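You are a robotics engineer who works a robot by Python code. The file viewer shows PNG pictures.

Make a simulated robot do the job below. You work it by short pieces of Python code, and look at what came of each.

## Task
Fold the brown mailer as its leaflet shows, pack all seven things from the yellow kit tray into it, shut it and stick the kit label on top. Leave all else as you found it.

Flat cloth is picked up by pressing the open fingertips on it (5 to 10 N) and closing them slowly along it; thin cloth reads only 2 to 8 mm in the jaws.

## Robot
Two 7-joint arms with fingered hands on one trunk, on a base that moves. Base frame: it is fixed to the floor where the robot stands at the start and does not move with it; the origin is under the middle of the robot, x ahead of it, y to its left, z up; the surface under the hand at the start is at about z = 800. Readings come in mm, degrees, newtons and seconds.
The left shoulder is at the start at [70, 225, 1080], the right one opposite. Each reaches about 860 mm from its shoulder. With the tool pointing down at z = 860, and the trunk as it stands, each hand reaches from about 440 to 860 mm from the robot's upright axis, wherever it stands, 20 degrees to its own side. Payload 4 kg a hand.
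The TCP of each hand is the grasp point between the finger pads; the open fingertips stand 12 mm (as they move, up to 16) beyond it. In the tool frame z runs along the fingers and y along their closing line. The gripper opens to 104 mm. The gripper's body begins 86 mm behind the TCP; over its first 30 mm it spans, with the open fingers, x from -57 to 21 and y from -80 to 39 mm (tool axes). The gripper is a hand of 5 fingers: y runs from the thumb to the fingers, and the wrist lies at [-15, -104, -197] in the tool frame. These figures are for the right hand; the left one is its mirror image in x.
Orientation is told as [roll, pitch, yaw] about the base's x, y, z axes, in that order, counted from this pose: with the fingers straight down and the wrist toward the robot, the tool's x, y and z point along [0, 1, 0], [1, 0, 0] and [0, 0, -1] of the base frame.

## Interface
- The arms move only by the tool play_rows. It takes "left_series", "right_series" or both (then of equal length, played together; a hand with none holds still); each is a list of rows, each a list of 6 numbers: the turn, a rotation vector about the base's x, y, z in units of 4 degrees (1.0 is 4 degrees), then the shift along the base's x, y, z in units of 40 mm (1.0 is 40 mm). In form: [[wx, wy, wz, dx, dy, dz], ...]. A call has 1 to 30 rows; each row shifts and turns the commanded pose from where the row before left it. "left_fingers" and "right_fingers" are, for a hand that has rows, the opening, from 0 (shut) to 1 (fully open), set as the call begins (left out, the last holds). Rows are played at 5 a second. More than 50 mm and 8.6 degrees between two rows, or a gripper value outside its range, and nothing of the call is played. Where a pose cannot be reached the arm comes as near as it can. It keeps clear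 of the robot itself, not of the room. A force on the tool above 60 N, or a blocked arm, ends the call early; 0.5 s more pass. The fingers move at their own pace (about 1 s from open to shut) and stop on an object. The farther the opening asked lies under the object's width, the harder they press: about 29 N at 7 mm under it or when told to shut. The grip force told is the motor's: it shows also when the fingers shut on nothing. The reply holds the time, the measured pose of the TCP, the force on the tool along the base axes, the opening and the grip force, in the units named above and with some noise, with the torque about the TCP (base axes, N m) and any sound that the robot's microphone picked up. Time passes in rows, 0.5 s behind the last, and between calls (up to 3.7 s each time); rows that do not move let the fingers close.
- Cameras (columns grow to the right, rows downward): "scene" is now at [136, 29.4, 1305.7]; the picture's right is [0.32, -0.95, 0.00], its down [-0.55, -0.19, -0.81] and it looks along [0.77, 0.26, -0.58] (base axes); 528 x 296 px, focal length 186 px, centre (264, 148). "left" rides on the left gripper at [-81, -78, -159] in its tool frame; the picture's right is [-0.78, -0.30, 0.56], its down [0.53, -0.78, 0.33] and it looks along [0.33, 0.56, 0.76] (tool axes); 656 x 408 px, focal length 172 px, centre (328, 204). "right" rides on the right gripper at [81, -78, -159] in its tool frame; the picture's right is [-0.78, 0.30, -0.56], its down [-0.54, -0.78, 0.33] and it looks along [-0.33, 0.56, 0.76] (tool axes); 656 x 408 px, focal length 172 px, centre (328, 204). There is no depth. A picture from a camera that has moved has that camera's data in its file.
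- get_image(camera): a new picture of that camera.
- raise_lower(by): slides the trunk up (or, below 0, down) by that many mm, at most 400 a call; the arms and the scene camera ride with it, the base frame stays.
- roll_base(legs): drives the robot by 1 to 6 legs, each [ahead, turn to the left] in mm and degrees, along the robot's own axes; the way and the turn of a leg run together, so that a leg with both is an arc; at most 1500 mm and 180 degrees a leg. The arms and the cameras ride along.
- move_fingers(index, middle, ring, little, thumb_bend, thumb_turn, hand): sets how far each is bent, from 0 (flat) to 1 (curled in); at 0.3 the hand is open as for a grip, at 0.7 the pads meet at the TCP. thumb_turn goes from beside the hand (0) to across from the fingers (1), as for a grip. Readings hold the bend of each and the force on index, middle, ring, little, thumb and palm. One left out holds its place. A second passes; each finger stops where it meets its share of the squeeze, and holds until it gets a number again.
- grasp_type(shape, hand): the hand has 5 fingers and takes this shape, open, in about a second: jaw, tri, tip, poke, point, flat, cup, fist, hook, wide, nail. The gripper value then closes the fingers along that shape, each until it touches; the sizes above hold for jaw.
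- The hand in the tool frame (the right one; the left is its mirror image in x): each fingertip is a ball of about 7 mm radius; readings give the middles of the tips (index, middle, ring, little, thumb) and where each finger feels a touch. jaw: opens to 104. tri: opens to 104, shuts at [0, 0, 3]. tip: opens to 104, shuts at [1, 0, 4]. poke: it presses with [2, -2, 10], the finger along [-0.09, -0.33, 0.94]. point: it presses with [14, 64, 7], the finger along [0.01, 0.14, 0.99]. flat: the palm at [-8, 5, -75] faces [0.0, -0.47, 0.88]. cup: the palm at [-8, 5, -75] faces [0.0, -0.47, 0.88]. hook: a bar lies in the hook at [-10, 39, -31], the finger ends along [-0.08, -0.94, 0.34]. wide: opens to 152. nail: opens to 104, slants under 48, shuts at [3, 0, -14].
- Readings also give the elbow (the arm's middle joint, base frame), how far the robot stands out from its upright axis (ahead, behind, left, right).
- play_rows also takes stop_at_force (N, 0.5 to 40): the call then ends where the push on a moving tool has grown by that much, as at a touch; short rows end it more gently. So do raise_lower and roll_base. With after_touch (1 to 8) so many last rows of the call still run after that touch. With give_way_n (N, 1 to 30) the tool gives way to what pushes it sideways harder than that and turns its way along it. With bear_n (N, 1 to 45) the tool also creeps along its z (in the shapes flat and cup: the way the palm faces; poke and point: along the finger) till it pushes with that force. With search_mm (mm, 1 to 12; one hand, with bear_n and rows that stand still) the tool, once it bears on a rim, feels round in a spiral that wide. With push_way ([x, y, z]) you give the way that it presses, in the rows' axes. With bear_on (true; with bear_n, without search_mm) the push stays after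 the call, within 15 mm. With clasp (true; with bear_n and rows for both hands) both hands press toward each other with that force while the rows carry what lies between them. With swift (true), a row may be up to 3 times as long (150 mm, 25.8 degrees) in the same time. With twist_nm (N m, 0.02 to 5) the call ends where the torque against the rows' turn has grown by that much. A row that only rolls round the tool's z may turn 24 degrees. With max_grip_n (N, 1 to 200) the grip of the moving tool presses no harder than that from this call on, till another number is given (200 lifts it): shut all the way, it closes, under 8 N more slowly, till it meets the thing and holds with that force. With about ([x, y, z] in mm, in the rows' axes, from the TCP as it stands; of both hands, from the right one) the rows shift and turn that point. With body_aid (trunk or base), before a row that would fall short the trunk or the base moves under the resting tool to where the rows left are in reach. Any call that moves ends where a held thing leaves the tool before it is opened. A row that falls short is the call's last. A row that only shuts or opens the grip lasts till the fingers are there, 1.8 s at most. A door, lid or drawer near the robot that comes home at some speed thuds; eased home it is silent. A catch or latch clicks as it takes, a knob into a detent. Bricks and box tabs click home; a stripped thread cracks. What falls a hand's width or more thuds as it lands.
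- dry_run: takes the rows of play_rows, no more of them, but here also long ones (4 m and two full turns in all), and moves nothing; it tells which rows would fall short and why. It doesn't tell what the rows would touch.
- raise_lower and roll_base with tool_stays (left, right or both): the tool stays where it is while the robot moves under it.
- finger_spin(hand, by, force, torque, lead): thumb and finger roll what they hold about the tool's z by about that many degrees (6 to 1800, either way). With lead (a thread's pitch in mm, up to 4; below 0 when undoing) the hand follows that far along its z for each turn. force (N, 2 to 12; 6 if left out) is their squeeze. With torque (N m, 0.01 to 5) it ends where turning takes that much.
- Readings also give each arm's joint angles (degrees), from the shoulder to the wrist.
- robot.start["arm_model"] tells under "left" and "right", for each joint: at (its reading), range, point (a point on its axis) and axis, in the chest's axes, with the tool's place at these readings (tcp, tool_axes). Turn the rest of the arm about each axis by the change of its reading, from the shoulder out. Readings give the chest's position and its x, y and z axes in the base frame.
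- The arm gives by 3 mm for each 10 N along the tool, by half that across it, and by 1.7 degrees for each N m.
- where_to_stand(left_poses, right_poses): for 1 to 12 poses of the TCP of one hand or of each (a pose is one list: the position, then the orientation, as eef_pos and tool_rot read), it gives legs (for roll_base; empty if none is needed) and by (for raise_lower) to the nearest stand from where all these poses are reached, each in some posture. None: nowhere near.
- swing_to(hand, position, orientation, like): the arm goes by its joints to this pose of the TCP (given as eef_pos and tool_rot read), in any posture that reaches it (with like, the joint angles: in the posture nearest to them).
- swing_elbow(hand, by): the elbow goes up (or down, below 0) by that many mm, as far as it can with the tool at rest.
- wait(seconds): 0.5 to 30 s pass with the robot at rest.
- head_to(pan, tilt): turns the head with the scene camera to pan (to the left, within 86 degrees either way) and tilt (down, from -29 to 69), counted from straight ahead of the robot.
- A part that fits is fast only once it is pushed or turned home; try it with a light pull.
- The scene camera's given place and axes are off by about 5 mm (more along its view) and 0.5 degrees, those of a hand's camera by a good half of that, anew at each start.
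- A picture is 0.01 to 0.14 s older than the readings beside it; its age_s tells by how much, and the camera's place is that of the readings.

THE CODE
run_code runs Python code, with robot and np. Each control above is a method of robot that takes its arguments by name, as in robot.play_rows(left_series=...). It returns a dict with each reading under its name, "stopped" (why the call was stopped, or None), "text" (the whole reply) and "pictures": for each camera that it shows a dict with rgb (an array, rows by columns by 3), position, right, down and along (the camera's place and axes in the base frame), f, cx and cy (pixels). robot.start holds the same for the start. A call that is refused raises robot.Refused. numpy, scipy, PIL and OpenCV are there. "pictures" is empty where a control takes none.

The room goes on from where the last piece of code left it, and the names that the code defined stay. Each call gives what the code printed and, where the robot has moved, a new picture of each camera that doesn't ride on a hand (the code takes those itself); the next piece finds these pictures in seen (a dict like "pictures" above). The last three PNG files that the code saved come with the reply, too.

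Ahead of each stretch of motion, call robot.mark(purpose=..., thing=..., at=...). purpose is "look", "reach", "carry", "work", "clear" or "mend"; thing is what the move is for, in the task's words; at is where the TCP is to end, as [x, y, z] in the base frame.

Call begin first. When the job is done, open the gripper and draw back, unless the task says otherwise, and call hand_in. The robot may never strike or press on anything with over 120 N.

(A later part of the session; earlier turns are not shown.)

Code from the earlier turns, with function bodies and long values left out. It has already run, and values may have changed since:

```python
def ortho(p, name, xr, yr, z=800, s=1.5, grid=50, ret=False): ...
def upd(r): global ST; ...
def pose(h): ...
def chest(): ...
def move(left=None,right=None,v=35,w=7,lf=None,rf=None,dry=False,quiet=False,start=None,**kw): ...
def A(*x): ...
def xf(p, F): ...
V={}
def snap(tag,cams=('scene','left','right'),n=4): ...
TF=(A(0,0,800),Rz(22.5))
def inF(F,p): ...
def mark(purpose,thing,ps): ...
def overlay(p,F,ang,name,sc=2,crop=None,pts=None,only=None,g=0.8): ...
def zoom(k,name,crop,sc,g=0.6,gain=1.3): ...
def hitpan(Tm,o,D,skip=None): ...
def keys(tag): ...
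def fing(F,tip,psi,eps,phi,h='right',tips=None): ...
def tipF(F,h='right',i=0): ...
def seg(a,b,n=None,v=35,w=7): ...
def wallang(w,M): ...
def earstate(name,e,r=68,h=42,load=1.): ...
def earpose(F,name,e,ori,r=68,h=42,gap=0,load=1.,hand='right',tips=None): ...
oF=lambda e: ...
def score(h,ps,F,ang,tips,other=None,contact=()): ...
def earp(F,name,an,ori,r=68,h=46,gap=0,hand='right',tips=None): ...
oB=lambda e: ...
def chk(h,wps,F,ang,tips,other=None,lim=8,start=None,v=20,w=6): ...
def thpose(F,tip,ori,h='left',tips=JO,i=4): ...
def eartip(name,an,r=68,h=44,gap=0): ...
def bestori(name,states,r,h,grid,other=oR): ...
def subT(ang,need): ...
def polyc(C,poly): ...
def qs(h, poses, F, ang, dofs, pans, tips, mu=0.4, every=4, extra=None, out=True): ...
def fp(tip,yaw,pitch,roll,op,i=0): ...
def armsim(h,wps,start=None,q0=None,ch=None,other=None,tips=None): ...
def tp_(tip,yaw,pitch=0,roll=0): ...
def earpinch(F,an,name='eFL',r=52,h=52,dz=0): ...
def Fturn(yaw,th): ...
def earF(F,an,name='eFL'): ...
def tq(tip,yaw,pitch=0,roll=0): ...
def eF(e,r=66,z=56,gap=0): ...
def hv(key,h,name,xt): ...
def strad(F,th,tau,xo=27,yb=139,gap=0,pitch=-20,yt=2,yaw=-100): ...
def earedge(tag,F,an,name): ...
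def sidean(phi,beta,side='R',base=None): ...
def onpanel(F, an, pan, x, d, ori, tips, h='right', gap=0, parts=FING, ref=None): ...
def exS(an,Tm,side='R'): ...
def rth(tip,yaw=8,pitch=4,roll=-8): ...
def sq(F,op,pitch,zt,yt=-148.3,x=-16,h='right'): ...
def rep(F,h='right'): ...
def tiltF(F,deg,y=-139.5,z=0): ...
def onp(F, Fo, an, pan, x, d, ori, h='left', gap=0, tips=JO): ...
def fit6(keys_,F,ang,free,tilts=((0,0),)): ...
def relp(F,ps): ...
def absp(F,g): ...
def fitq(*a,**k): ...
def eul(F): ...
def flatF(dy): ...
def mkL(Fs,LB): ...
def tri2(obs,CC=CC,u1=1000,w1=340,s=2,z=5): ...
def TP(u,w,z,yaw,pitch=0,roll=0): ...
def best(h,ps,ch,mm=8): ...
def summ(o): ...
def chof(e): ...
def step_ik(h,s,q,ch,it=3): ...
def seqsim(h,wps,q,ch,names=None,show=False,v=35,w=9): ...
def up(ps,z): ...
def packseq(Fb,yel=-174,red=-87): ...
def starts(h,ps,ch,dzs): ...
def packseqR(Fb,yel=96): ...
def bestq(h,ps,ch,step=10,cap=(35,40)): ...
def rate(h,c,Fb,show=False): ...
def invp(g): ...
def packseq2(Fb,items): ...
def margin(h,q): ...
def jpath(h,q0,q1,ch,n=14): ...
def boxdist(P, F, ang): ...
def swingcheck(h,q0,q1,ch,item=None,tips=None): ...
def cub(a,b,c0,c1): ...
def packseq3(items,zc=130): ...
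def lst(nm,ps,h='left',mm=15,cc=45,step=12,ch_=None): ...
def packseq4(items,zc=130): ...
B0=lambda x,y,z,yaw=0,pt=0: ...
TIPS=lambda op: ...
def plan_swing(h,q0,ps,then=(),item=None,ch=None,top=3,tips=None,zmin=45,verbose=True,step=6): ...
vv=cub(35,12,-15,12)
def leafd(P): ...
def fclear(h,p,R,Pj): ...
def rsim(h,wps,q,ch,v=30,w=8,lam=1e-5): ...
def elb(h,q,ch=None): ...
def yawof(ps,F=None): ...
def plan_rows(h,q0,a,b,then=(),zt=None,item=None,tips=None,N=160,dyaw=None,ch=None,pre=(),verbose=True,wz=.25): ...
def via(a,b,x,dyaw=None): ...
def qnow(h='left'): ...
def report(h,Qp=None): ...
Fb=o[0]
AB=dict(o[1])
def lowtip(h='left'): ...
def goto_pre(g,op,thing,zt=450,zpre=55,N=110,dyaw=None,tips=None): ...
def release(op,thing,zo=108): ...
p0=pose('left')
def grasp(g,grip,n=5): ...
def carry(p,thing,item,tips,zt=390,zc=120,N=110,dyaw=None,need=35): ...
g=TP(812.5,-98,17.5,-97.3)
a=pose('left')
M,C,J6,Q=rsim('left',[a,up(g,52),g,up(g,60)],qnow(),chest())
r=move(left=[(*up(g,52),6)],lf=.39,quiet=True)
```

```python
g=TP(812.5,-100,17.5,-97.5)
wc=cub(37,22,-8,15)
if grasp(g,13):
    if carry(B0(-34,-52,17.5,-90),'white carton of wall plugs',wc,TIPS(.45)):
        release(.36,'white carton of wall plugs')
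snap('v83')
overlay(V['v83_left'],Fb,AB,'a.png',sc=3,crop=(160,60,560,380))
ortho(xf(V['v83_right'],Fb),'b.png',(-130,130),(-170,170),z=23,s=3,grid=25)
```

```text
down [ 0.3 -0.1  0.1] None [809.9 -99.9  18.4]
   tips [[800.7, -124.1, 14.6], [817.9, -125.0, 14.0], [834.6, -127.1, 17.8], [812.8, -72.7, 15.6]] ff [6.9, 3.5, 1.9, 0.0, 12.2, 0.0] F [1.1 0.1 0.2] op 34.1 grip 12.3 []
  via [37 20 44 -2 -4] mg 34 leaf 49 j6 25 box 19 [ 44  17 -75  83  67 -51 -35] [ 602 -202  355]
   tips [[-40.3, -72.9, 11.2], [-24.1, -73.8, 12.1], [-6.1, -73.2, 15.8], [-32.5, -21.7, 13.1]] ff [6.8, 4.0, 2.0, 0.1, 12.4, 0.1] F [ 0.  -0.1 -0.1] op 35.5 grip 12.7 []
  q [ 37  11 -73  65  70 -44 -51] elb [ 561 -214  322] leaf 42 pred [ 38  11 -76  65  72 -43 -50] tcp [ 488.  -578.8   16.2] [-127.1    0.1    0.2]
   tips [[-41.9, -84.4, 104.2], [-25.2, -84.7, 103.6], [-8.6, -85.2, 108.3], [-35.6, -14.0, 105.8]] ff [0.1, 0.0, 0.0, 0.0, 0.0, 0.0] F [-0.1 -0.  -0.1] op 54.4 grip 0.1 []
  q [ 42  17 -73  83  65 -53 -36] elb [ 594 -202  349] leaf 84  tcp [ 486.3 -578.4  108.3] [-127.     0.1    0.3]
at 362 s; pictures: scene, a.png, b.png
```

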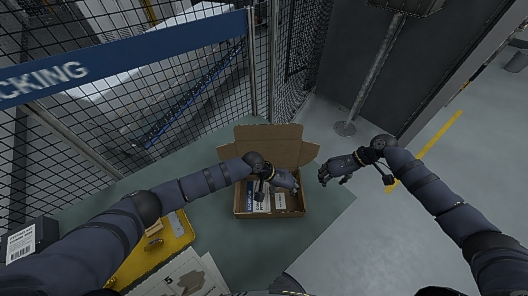

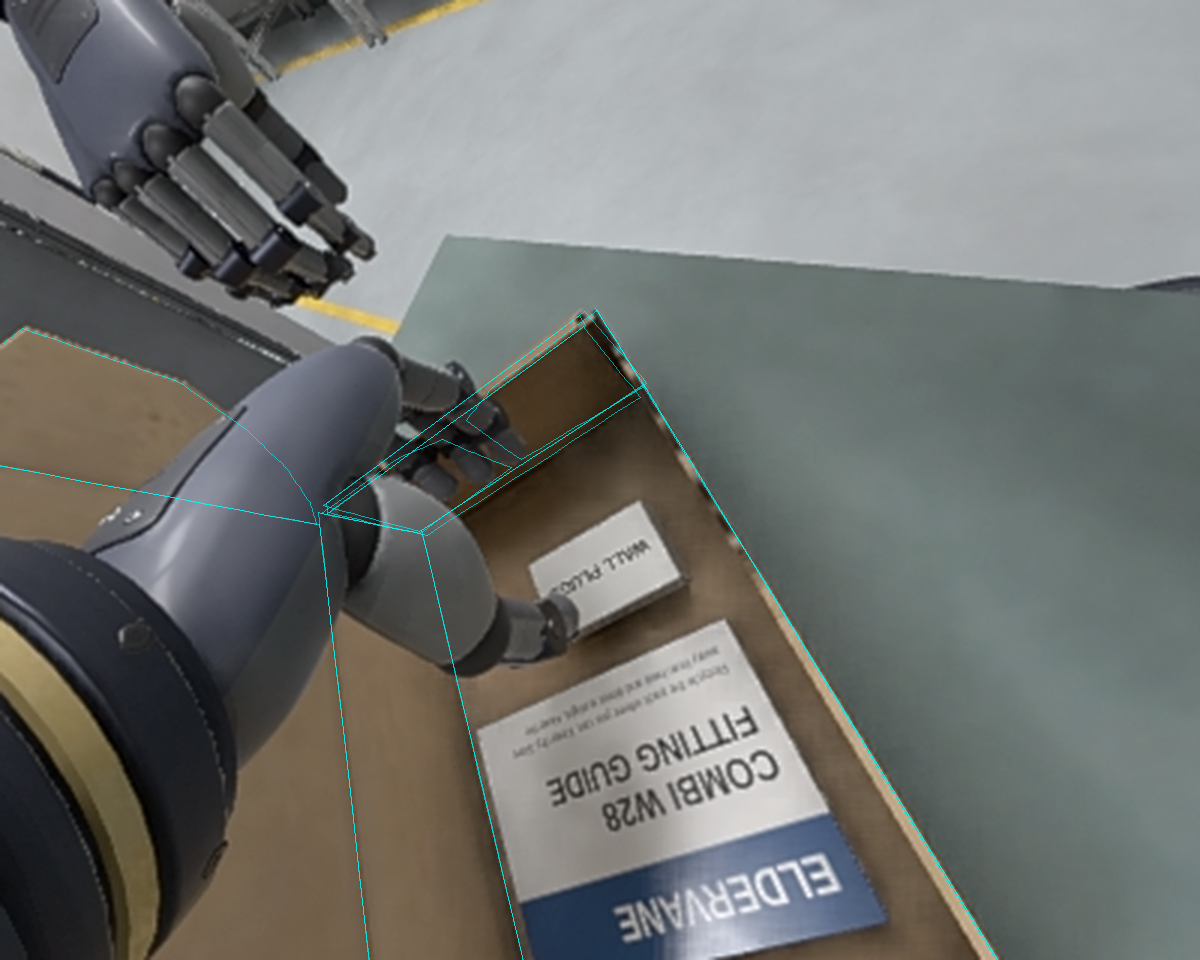

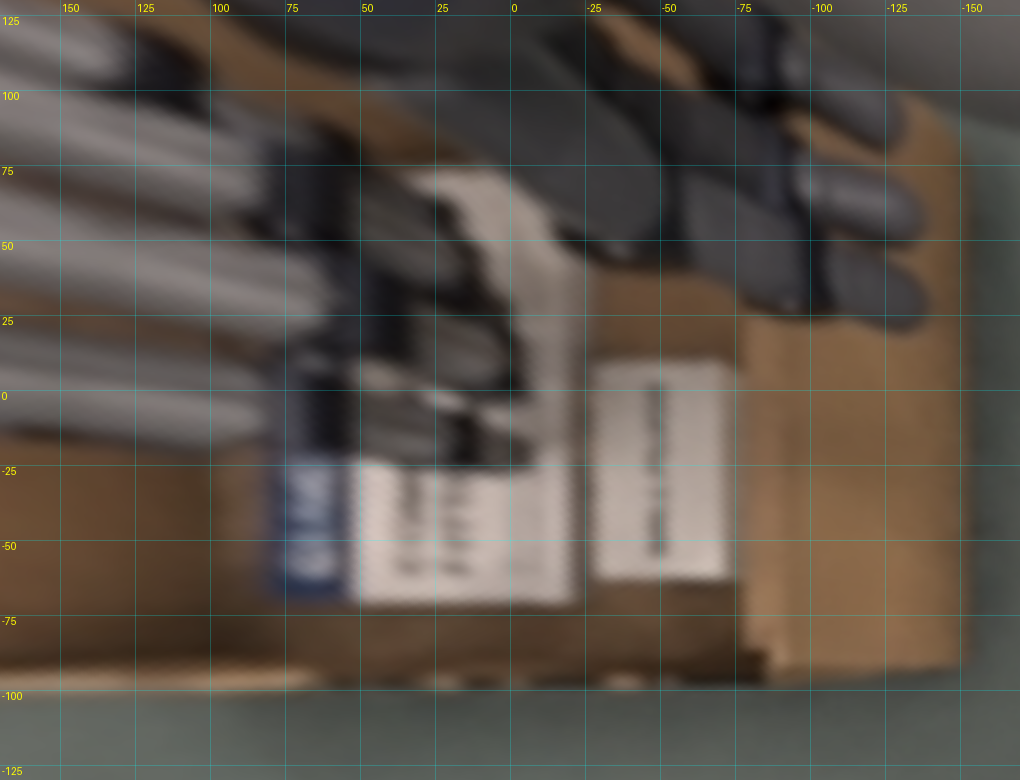

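```python
def fetch(g,op,thing,zt=470,N=110,dyaw=None,need=40):
    v_,Q=goto_pre(g,op,thing,zt=zt,zpre=52,N=N,dyaw=dyaw)
    M,C,_,_=rsim('left',[pose('left'),v_,up(g,52),g],qnow(),chest())
    if C<need or M<8: print('not clear',M,C);return False
    mark('reach',thing+' in the kit tray',g)
    r=move(left=[v_,up(g,52)],lf=op,v=42,w=8,quiet=True);report('left',Q[1]);print('  op',ST['left_opening'],ST['left_fingertips'],r['stopped'])
    return not r['stopped']
def grasp(g,grip,n=5):
    r=move(left=[(*up(g,g[0][2]-800+10),1),(*g,2)],quiet=True)
    print('  down',np.round(ST['left_contact_force'],1),r['stopped'],np.round(inF(TF,pose('left')[0]),1))
    if r['stopped'] or ST['left_contact_force'][2]>10: rep(TF,'left');return False
    r=upd(robot.play_rows(left_series=[[0.]*6]*n,left_fingers=0.0,max_grip_n=grip));rep(TF,'left')
    return ST['left_finger forces'][4]>grip*.5
g=TP(720.5,-118,17,-91.3)
if fetch(g,.5,'brown carton of washers') and grasp(g,13):
    if carry(B0(-29,-50,37.5,-90),'brown carton of washers',cub(22,31,-8,15),TIPS(.65)):
        release(.48,'brown carton of washers')
snap('v84')
overlay(V['v84_left'],Fb,AB,'a.png',sc=3,crop=(160,60,560,380))
ortho(xf(V['v84_scene'],TF),'b.png',(580,880),(-260,180),z=13,s=2.6,grid=25)
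```

```text
via [-29  30  -2  -3  -6] mg 29 leaf 75 j6 30 box 14 [ -3  75 -43  85 135 -30 -97] [576 120 486]
  q [ -4  74 -42  83 133 -31 -97] elb [575 116 474] leaf 136 pred [ -3  74 -44  83 134 -30 -97] tcp [ 721.1 -119.3   53. ] [-91.5  -0.1   0. ]
  op 75.2 [[-5.3, 44.5, 4.0], [10.9, 44.4, 3.6], [28.1, 45.5, 0.4], [42.0, 44.7, -12.8], [-0.4, -45.4, 2.1]] None
  down [ 0.5 -0.3  0.4] None [ 720.4 -118.1   17.1]
   tips [[714.1, -153.5, 13.4], [730.9, -152.9, 12.9], [747.1, -153.0, 15.8], [720.3, -82.1, 14.5]] ff [6.6, 3.6, 2.1, 0.1, 12.2, 0.0] F [0.2 0.2 0.5] op 55.6 grip 12.9 []
  via [ 40  12  31   0 -11] mg 36 leaf 64 j6 24 box 14 [ 45  17 -77  82  69 -50 -35] [ 606 -205  361]
   tips [[-33.8, -85.3, 34.0], [-17.0, -84.5, 33.7], [0.1, -82.9, 37.9], [-28.3, -14.1, 34.3]] ff [6.4, 3.6, 2.5, 0.1, 12.3, 0.0] F [-0.2  0.1  0. ] op 55.3 grip 13.0 []
  q [ 40  13 -77  68  72 -44 -48] elb [ 577 -216  338] leaf 63 pred [ 41  13 -77  68  72 -44 -47] tcp [ 492.6 -582.9   37.7] [-127.1   -0.1    0.2]
   tips [[-34.1, -94.1, 105.2], [-18.0, -92.9, 105.1], [-1.0, -93.8, 109.2], [-28.4, -6.2, 106.7]] ff [0.0, 0.0, 0.0, 0.0, 0.1, 0.0] F [-0.2  0.6  0.2] op 71.9 grip 0.1 []
  q [ 44  17 -75  82  68 -51 -36] elb [ 606 -203  358] leaf 93  tcp [ 492.1 -582.7  109.1] [-127.1    0.     0.3]
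at 376 s; pictures: scene, a.png, b.png
```

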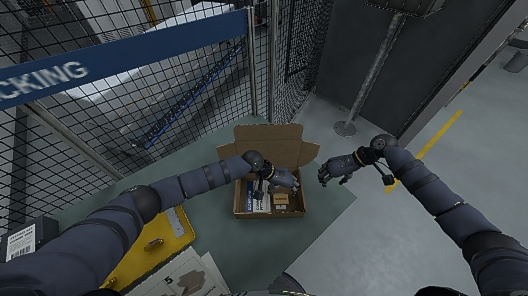

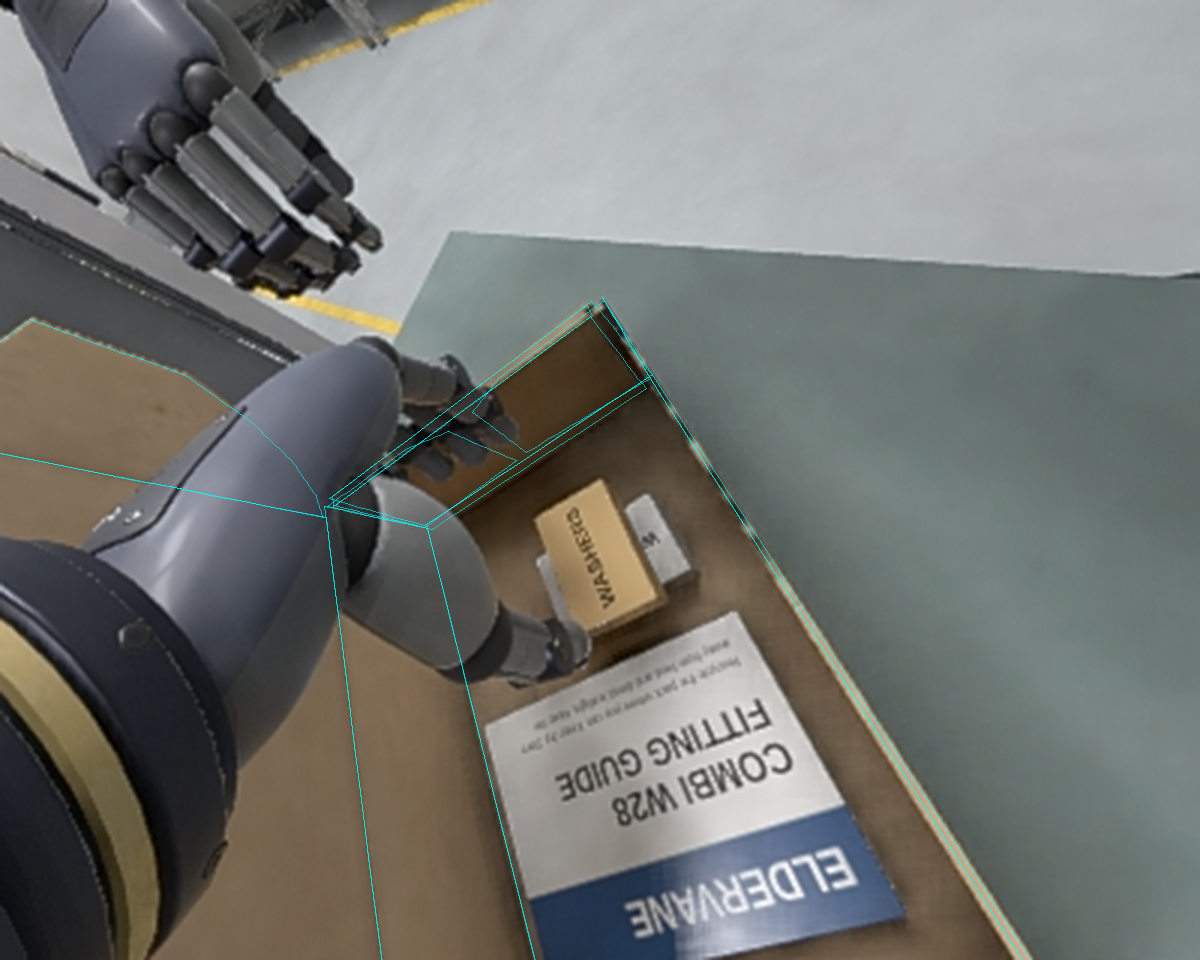

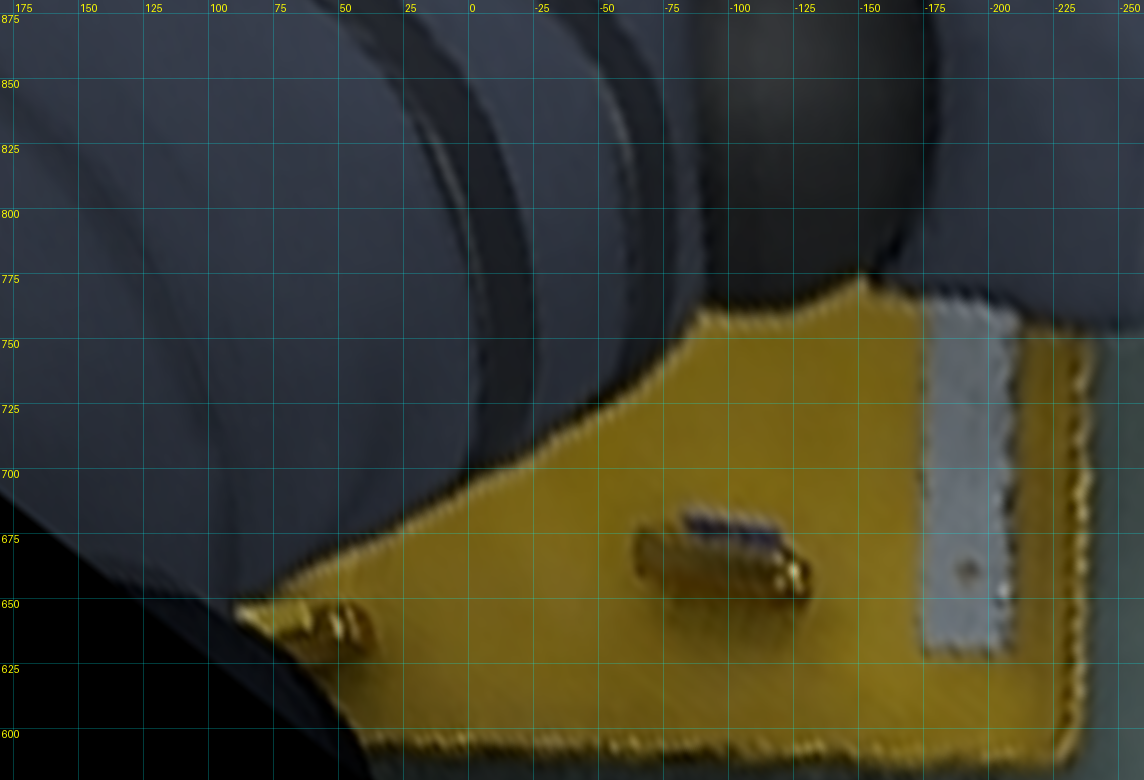

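```python
g=TP(660.6,-100,17,-102)
if fetch(g,.53,'blue-handled valve',zt=490):
    snap('v85',cams=('left',))
    ortho(xf(V['v85_left'],TF),'a.png',(600,760),(-190,-10),z=14,s=5,grid=25)
    print([np.round(tipF(TF,'left',i),1).tolist() for i in (0,1,2,4)])
```

```text
via [-42  28  10  -8 -12] mg 22 leaf 69 j6 29 box 14 [ -10   80  -46   92  142  -29 -112] [574 129 511]
  q [  -9   78  -46   90  142  -30 -112] elb [571 126 502] leaf 97 pred [  -9   79  -46   90  142  -29 -112] tcp [660.6 -99.2  49.9] [-101.9   -0.1   -0.2]
  op 79.7 [[-5.5, 47.0, 3.5], [11.8, 46.8, 4.3], [27.0, 48.1, -0.2], [41.5, 48.4, -14.1], [0.4, -47.7, 2.1]] None
[[645.6, -144.0, 46.5], [662.5, -147.4, 45.6], [677.1, -151.8, 50.1], [670.9, -52.6, 47.7]]
at 379 s; pictures: scene, a.png
```

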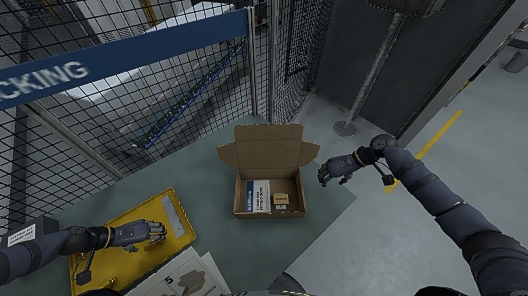

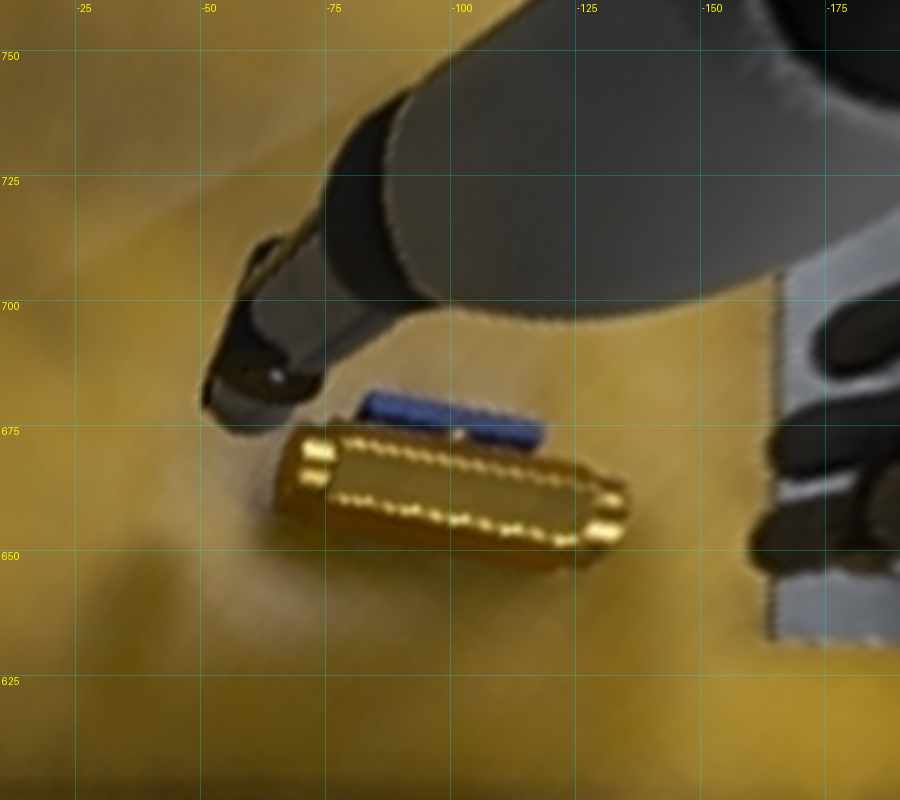

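```python
g=TP(660,-100.3,16.8,-102)
ok=grasp(g,18,n=5);print(ok,ST['left_touch'])
snap('v86',cams=('left',));zoom('v86_left','a.png',(260,130,440,320),5)
```

```text
down [-0.1 -0.1  0.3] None [ 660.8 -100.3   17. ]
   tips [[646.9, -134.8, 12.7], [663.6, -138.5, 12.9], [681.5, -136.1, 17.6], [668.1, -64.5, 14.1]] ff [10.4, 6.5, 0.0, 0.0, 16.8, 0.0] F [-0.3 -0.7  0.1] op 56.5 grip 17.8 []
True [[-6.0, 32.3, 5.0], [10.7, 31.4, 4.1], None, None, [-0.5, -31.8, 3.1]]
at 382 s; pictures: scene, a.png
```

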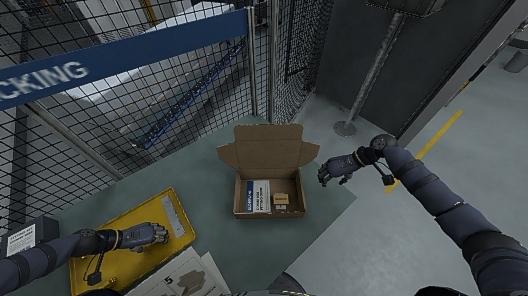

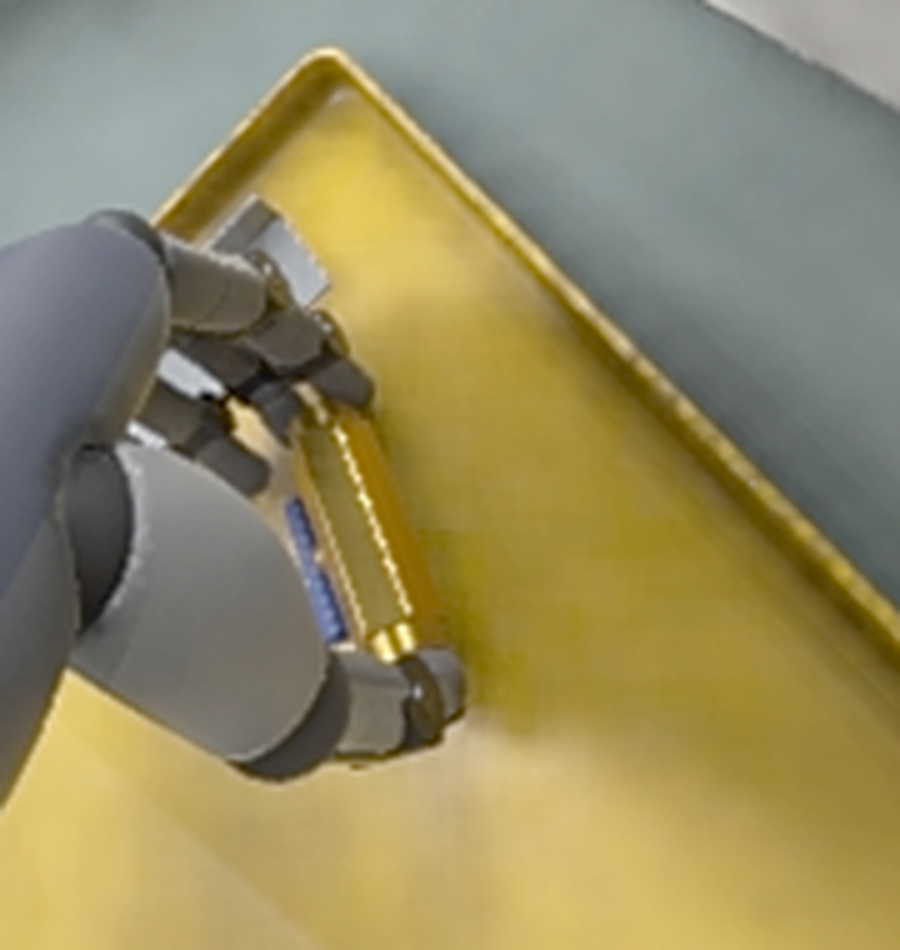

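```python
ve=cub(25,33,-10,15)
if carry(B0(-50,45,24,-90),'blue-handled valve',ve,TIPS(.65)):
    release(.5,'blue-handled valve')
snap('v87')
overlay(V['v87_left'],Fb,AB,'a.png',sc=3,crop=(160,60,560,380))
ortho(xf(V['v87_left'],Fb),'b.png',(-110,110),(-150,150),z=20,s=3.5,grid=25)
```

```text
via [ 41   9 -16  -4  -4] mg 32 leaf 66 j6 31 box 16 [ 37  31 -67  94  70 -54 -42] [ 613 -112  353]
   tips [[-57.9, 8.5, 20.9], [-41.2, 8.8, 21.0], [-24.3, 15.0, 25.3], [-49.9, 81.6, 21.8]] ff [10.3, 6.8, 0.0, 0.1, 17.3, 0.0] F [ 0.4 -0.1  0.3] op 56.1 grip 17.9 []
  q [ 32  26 -69  79  72 -46 -55] elb [ 585 -130  330] leaf 68 pred [ 32  26 -69  79  72 -47 -55] tcp [ 531.  -493.5   25. ] [-127.5   -0.     0.4]
   tips [[-56.7, 0.1, 103.9], [-40.8, -0.1, 103.1], [-23.9, -0.6, 107.4], [-51.3, 91.4, 104.0]] ff [0.1, 0.1, 0.1, 0.1, 0.1, 0.0] F [ 0.4 -0.2  0.2] op 77.8 grip 0.0 []
  q [ 36  31 -67  94  69 -54 -43] elb [ 610 -110  353] leaf 97  tcp [ 531.8 -493.1  107.4] [-127.5    0.     0.5]
at 389 s; pictures: scene, a.png, b.png
```

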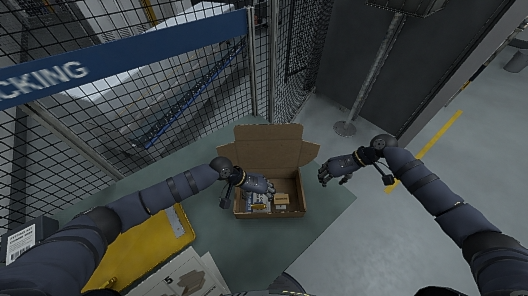

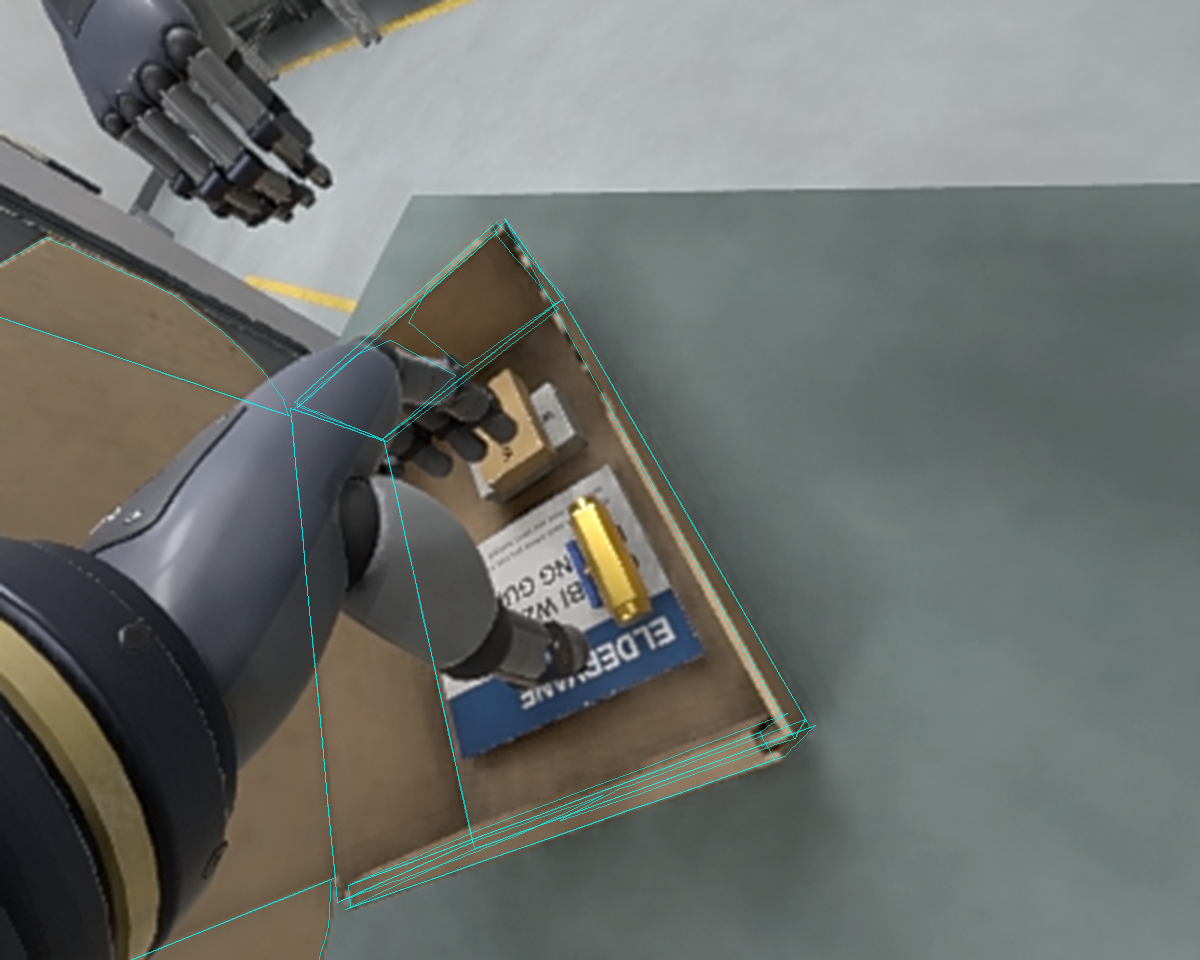

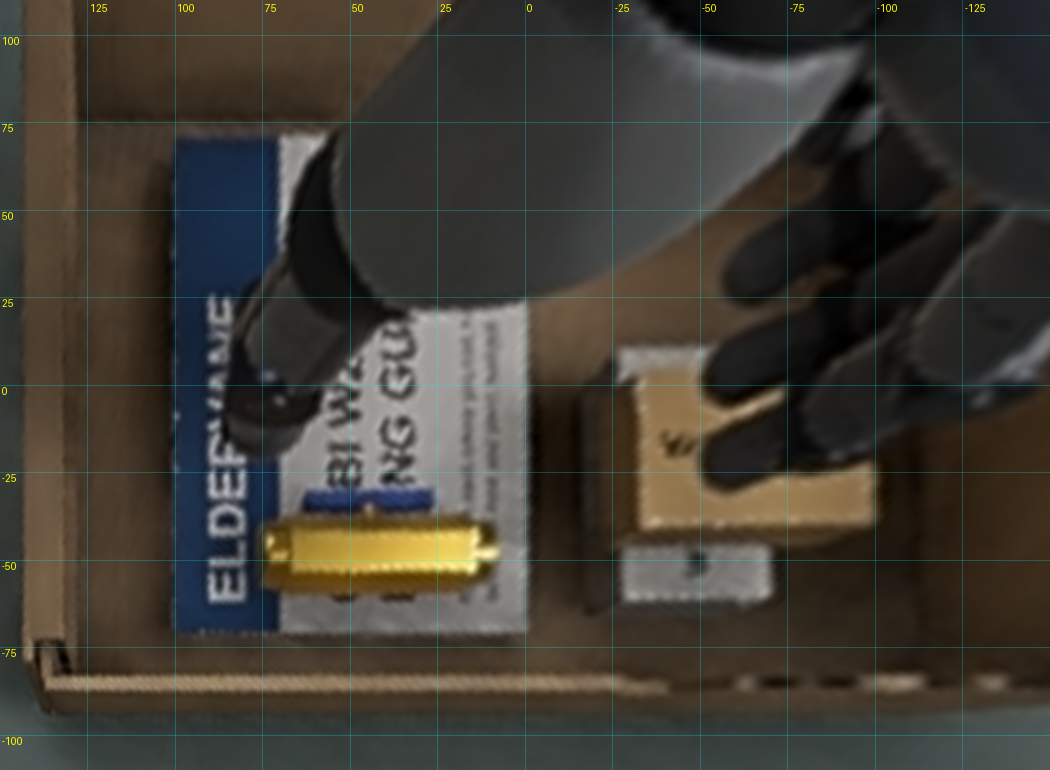

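```python
for roll in (0,12,-12):
    g=TP(633.8,70.5,16,-83,0,roll)
    print('roll',roll,'wrist',np.round(inF(TF,g[0]+g[1]@A(15,-104,-197))))
    v_,Q=goto_pre(g,.53,'y',zt=470,zpre=50,N=90)
    p=B0(-10,45,23,-90,0)
    plan_rows('left',Q[2],up(g,55),up(p,120),[p,up(p,110)],item=ve,tips=TIPS(.65),pre=[g],N=70,zt=390)
```

```text
roll 0 wrist [636. 176. 213.]
  via [-134   38   41   -5   -1] mg 43 leaf 40 j6 2 box 13 [-23  90 -63  81  34  41  13] [579 135 560]
  via [ 34   3 -15 -10   5] mg 37 leaf 47 j6 28 box 15 [  46   30  -75   86 -101   50  134] [ 636 -141  379]
roll 12 wrist [595. 171. 212.]
  via [-72  26  16  -1  -2] mg 40 leaf 21 j6 1 box 12 [  6  90 -97  87  58  42 -16] [578 136 564]
  via [ 19  15 -24  -4  -5] mg 36 leaf 31 j6 21 box 18 [ 50  31 -82  86 -97  46 135] [ 649 -146  397]
roll -12 wrist [676. 181. 206.]
  via [-60  31 -23  -6 -11] mg -25 leaf 66 j6 45 box 13 [ -24   86  -54   72  189  -49 -138] [573 137 539]
  via [ 18   5 -12  -4  -2] mg -21 leaf 65 j6 36 box 14 [ 40  28 -66  86  74 -56 -48] [ 618 -138  358]
at 389 s; pictures: none, as the robot has not moved
```

```python
for roll in (0,-8):
    lst('roll %d'%roll,TP(633.8,70.5,16,-83,0,roll),mm=5,cc=25,step=8)
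lst('across -165',TP(635,70.7,15,-163),mm=5,cc=25,step=8)
lst('end 97',TP(636,70.7,16,97),mm=3,cc=20,step=8)
lst('end 97 roll',TP(636,70.7,16,97,0,-10),mm=3,cc=20,step=8)
lst('end 97 roll+',TP(636,70.7,16,97,0,10),mm=3,cc=20,step=8)
```

```text
roll 0
     [ -50   51   15   72  125  -50 -115] mg 16 leaf 28 [420 168 436]
     [ -52   55   10   72  134  -47 -119] mg 14 leaf 38 [437 172 452]
     [ -53   60    4   72  144  -43 -124] mg 13 leaf 49 [456 174 466]
     [ -53   64   -2   72  155  -41 -131] mg 9 leaf 59 [476 173 479]
     [ -25   80  -56   72 -157  -41 -160] mg 7 leaf 66 [558 141 512]
     [ 155  100  124   72 -157  -41 -160] mg 7 leaf 66 [558 141 512]
     [   3   82  -90   72 -146  -43 -166] mg 6 leaf 66 [578 128 514]
     [  32   21  125   72  -29 -108 -164] mg 7 leaf 57 [ 577 -109  320]
roll -8
     [ -42   49   17   65  116  -62 -107] mg 24 leaf 30 [430 154 413]
     [ -44   53   11   65  124  -58 -110] mg 22 leaf 42 [444 160 428]
     [ -45   57    5   65  132  -55 -113] mg 21 leaf 54 [460 163 443]
     [ -45   61   -1   65  141  -52 -117] mg 21 leaf 65 [476 164 457]
     [ -45   66   -9   65  151  -49 -122] mg 13 leaf 75 [494 162 469]
     [  13   79  -99   65 -156  -48 -151] mg 8 leaf 81 [585 119 504]
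     [  33   78 -125   65 -146  -50 -156] mg 16 leaf 81 [601 104 504]
     [  42   32  139   65  -58  -98 -166] mg 6 leaf 81 [627 -83 371]
     [  39   29  134   65  -51 -102 -164] mg 8 leaf 81 [614 -90 355]
     [  36   26  129   65  -43 -105 -160] mg 10 leaf 81 [599 -95 340]
     [  32   24  124   65  -35 -108 -157] mg 7 leaf 65 [583 -97 326]
across -165
     [ -23   46   13   66   72  -96 -158] mg 14 leaf 37 [471 108 368]
     [ -24   51    7   66   78  -92 -157] mg 15 leaf 52 [482 117 384]
     [ -24   55    0   66   85  -87 -156] mg 16 leaf 68 [495 124 400]
     [ -24   59   -7   66   92  -83 -156] mg 16 leaf 85 [509 128 416]
     [ -22   63  -15   66   98  -78 -156] mg 16 leaf 101 [524 130 432]
     [ -19   67  -25   66  105  -74 -157] mg 15 leaf 115 [540 128 447]
     [ -13   71  -37   66  112  -70 -159] mg 13 leaf 129 [556 124 461]
     [  -3   74  -54   66  120  -66 -161] mg 11 leaf 142 [573 117 473]
     [  11   75  -74   66  128  -62 -164] mg 8 leaf 153 [589 107 484]
     [  58   29  142   66 -106  -73  138] mg 5 leaf 164 [ 664 -132  419]
     [  55   26  137   66 -100  -78  137] mg 10 leaf 157 [ 654 -143  403]
     [ 52  23 131  66 -93 -82 136] mg 16 leaf 140 [ 642 -151  387]
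     [ 48  20 126  66 -86 -87 136] mg 21 leaf 122 [ 628 -156  371]
     [ 44  18 120  66 -80 -91 137] mg 24 leaf 104 [ 614 -159  355]
     [ 40  16 114  66 -73 -95 138] mg 20 leaf 85 [ 598 -159  340]
     [ 36  15 109  66 -66 -99 139] mg 16 leaf 64 [ 582 -156  325]
     [  32   14  103   66  -59 -103  141] mg 12 leaf 43 [ 565 -150  312]
end 97
     [-34  49  -3  96  24 -88 149] mg 23 leaf 21 [447 136 393]
     [-33  55 -10  96  28 -86 155] mg 17 leaf 38 [472 141 411]
     [-31  61 -17  96  33 -82 160] mg 12 leaf 54 [497 142 429]
     [-26  66 -27  96  37 -79 165] mg 7 leaf 68 [523 138 446]
     [ 61   2 139  96 -64 -18  23] mg 8 leaf 98 [ 613 -276  408]
     [ 57  -2 133  96 -66 -23  30] mg 14 leaf 88 [ 590 -287  389]
     [ 52  -6 128  96 -66 -29  36] mg 17 leaf 72 [ 566 -294  371]
     [ 48  -9 121  96 -65 -34  41] mg 14 leaf 51 [ 541 -296  352]
     [ 42 -11 115  96 -63 -40  46] mg 12 leaf 27 [ 515 -295  335]
end 97 roll
     [  14   75  -85  100   36  -69 -166] mg 6 leaf 68 [590 106 483]
     [  37   74 -112  100   39  -65 -161] mg 11 leaf 73 [614  86 492]
     [  54   71 -134  100   42  -61 -155] mg 13 leaf 76 [635  63 499]
     [ 59   0 141 100 -23 -18  -8] mg 6 leaf 70 [ 599 -285  398]
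     [ 55  -5 136 100 -34 -21   9] mg 11 leaf 61 [ 575 -296  381]
     [ 51  -9 130 100 -40 -25  22] mg 14 leaf 47 [ 548 -303  363]
     [ 46 -12 123 100 -45 -29  32] mg 11 leaf 27 [ 521 -306  346]
end 97 roll+
     [-29  51  -5  90  32 -92 140] mg 23 leaf 38 [468 128 390]
     [-27  57 -12  90  38 -89 145] mg 26 leaf 57 [491 132 409]
     [-24  62 -20  90  43 -85 149] mg 23 leaf 74 [514 133 428]
     [-19  67 -31  90  48 -81 153] mg 19 leaf 90 [537 129 445]
     [ -9  71 -46  90  53 -76 157] mg 15 leaf 103 [561 121 462]
     [  6  74 -66  90  57 -72 161] mg 11 leaf 115 [583 110 477]
     [ 27  75 -92  90  62 -67 164] mg 8 leaf 123 [605  95 490]
     [  47   74 -118   90   66  -61  167] mg 5 leaf 129 [625  76 501]
     [  65    9  142   90 -106  -18   51] mg 5 leaf 131 [ 642 -251  431]
     [ 61   5 137  90 -97 -24  48] mg 10 leaf 123 [ 623 -264  412]
     [ 57   1 131  90 -91 -29  47] mg 16 leaf 110 [ 603 -275  394]
     [ 53  -2 126  90 -86 -35  47] mg 21 leaf 92 [ 581 -281  375]
     [ 49  -5 120  90 -81 -41  48] mg 18 leaf 69 [ 558 -283  356]
     [ 44  -8 113  90 -77 -47  50] mg 15 leaf 42 [ 535 -282  338]
at 389 s; pictures: none, as the robot has not moved
```

```python
import inspect
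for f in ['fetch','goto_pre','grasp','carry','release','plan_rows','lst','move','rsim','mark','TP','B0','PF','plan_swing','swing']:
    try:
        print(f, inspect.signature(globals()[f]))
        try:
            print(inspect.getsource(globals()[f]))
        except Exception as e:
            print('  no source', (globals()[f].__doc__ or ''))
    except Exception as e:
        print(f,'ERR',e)
snap('v88',['scene','left','right'])
```

```text
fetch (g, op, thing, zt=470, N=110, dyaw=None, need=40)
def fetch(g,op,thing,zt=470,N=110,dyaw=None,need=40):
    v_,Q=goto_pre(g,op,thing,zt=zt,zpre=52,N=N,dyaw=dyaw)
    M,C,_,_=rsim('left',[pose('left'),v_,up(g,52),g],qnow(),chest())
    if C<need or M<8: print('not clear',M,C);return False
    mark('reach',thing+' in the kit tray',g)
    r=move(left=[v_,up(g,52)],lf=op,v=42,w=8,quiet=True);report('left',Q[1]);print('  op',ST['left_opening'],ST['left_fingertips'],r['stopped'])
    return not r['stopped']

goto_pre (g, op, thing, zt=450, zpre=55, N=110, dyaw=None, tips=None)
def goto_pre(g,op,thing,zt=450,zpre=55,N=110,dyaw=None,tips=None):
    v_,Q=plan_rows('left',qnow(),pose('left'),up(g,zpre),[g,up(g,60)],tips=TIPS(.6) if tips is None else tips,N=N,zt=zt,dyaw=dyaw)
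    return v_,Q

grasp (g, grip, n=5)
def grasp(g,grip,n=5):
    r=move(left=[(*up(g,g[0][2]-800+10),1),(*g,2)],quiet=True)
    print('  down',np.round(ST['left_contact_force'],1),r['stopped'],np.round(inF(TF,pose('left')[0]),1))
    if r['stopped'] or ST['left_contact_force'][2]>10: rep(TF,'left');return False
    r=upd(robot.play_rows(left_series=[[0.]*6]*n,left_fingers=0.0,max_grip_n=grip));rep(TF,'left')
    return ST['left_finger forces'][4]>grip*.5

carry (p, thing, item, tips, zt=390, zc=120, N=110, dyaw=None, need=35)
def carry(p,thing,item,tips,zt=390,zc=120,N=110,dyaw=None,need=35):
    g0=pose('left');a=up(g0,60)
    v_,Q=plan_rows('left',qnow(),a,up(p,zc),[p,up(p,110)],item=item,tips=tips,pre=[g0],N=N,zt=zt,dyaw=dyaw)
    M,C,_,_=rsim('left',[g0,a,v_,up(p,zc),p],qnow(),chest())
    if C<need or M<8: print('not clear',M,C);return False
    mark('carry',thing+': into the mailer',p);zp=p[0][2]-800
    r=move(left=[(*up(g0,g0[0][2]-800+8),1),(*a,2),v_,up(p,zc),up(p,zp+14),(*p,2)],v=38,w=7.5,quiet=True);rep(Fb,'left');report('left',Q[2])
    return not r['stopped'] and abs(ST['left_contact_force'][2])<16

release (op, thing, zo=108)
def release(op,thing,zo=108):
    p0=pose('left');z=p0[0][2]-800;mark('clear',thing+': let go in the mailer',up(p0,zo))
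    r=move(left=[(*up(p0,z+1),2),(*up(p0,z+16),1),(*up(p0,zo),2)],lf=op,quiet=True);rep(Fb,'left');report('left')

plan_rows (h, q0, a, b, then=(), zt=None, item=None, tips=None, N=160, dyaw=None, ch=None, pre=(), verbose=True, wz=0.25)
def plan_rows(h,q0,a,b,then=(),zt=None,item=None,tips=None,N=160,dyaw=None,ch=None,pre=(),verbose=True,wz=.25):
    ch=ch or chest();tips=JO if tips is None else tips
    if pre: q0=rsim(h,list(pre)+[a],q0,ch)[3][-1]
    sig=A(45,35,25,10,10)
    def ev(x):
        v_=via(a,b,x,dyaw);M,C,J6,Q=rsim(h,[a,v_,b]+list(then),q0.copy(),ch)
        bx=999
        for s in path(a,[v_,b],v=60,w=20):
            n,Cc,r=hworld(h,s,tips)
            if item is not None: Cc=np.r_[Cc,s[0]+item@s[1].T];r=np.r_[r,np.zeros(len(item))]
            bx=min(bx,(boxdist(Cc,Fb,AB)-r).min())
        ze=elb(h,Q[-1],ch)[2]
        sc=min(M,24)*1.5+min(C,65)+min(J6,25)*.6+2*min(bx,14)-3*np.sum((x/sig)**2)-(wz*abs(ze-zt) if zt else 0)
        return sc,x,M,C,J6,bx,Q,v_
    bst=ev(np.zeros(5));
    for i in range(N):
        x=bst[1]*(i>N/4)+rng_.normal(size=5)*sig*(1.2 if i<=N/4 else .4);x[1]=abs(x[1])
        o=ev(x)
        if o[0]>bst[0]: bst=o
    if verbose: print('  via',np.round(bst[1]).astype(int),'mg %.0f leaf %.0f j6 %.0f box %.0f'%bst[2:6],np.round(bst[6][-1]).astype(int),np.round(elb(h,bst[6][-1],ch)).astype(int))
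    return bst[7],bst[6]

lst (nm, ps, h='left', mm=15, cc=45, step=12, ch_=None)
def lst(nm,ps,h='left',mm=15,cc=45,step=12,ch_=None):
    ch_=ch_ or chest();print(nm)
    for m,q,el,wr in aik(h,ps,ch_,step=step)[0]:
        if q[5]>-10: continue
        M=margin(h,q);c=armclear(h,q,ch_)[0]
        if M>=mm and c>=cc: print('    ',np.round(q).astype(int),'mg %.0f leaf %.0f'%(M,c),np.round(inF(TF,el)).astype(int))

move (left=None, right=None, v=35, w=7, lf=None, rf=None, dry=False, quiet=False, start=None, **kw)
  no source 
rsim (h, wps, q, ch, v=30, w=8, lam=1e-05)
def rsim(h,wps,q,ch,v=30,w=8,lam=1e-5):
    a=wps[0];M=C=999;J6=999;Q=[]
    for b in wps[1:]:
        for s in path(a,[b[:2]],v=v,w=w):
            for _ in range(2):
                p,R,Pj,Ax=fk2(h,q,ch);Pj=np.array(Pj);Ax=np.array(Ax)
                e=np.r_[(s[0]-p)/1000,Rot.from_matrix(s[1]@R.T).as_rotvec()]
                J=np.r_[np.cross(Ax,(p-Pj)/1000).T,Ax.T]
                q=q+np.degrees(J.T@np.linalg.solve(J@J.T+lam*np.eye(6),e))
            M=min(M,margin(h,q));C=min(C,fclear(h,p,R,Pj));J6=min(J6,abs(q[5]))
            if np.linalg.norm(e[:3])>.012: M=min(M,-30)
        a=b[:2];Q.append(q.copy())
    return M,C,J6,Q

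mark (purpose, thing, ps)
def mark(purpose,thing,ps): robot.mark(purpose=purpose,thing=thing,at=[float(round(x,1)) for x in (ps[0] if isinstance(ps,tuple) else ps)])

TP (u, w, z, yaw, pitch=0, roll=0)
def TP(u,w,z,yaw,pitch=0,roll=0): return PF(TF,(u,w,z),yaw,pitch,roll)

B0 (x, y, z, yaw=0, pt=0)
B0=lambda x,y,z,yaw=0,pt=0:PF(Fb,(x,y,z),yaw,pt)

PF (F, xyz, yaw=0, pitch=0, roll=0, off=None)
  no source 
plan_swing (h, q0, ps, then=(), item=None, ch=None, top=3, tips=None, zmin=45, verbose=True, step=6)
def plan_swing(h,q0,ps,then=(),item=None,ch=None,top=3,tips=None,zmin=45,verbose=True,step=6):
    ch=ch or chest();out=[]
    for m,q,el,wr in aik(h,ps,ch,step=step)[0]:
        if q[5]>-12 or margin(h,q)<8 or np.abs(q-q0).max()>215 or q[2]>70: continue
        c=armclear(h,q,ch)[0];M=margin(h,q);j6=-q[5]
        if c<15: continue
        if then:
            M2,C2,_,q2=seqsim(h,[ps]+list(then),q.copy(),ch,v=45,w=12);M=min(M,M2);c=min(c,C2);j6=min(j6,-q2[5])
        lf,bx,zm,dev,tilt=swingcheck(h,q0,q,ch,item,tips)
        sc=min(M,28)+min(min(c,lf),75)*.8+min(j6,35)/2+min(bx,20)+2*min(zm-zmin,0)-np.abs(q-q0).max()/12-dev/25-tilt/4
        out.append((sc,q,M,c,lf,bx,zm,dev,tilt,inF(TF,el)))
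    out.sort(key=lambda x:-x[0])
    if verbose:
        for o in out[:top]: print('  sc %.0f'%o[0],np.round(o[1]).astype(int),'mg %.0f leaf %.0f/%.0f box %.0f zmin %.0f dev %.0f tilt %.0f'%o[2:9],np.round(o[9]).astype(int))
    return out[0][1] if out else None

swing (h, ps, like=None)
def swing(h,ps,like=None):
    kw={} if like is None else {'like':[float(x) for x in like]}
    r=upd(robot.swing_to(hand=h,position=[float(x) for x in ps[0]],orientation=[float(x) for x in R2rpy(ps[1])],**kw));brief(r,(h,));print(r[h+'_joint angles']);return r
at 389 s; pictures: none, as the robot has not moved
```

```python
zoom('v88_scene','a.png',None,3)
zoom('v88_left','b.png',None,2)
zoom('v88_right','c.png',None,2)
```

```text
at 389 s; pictures: a.png, b.png, c.png
```

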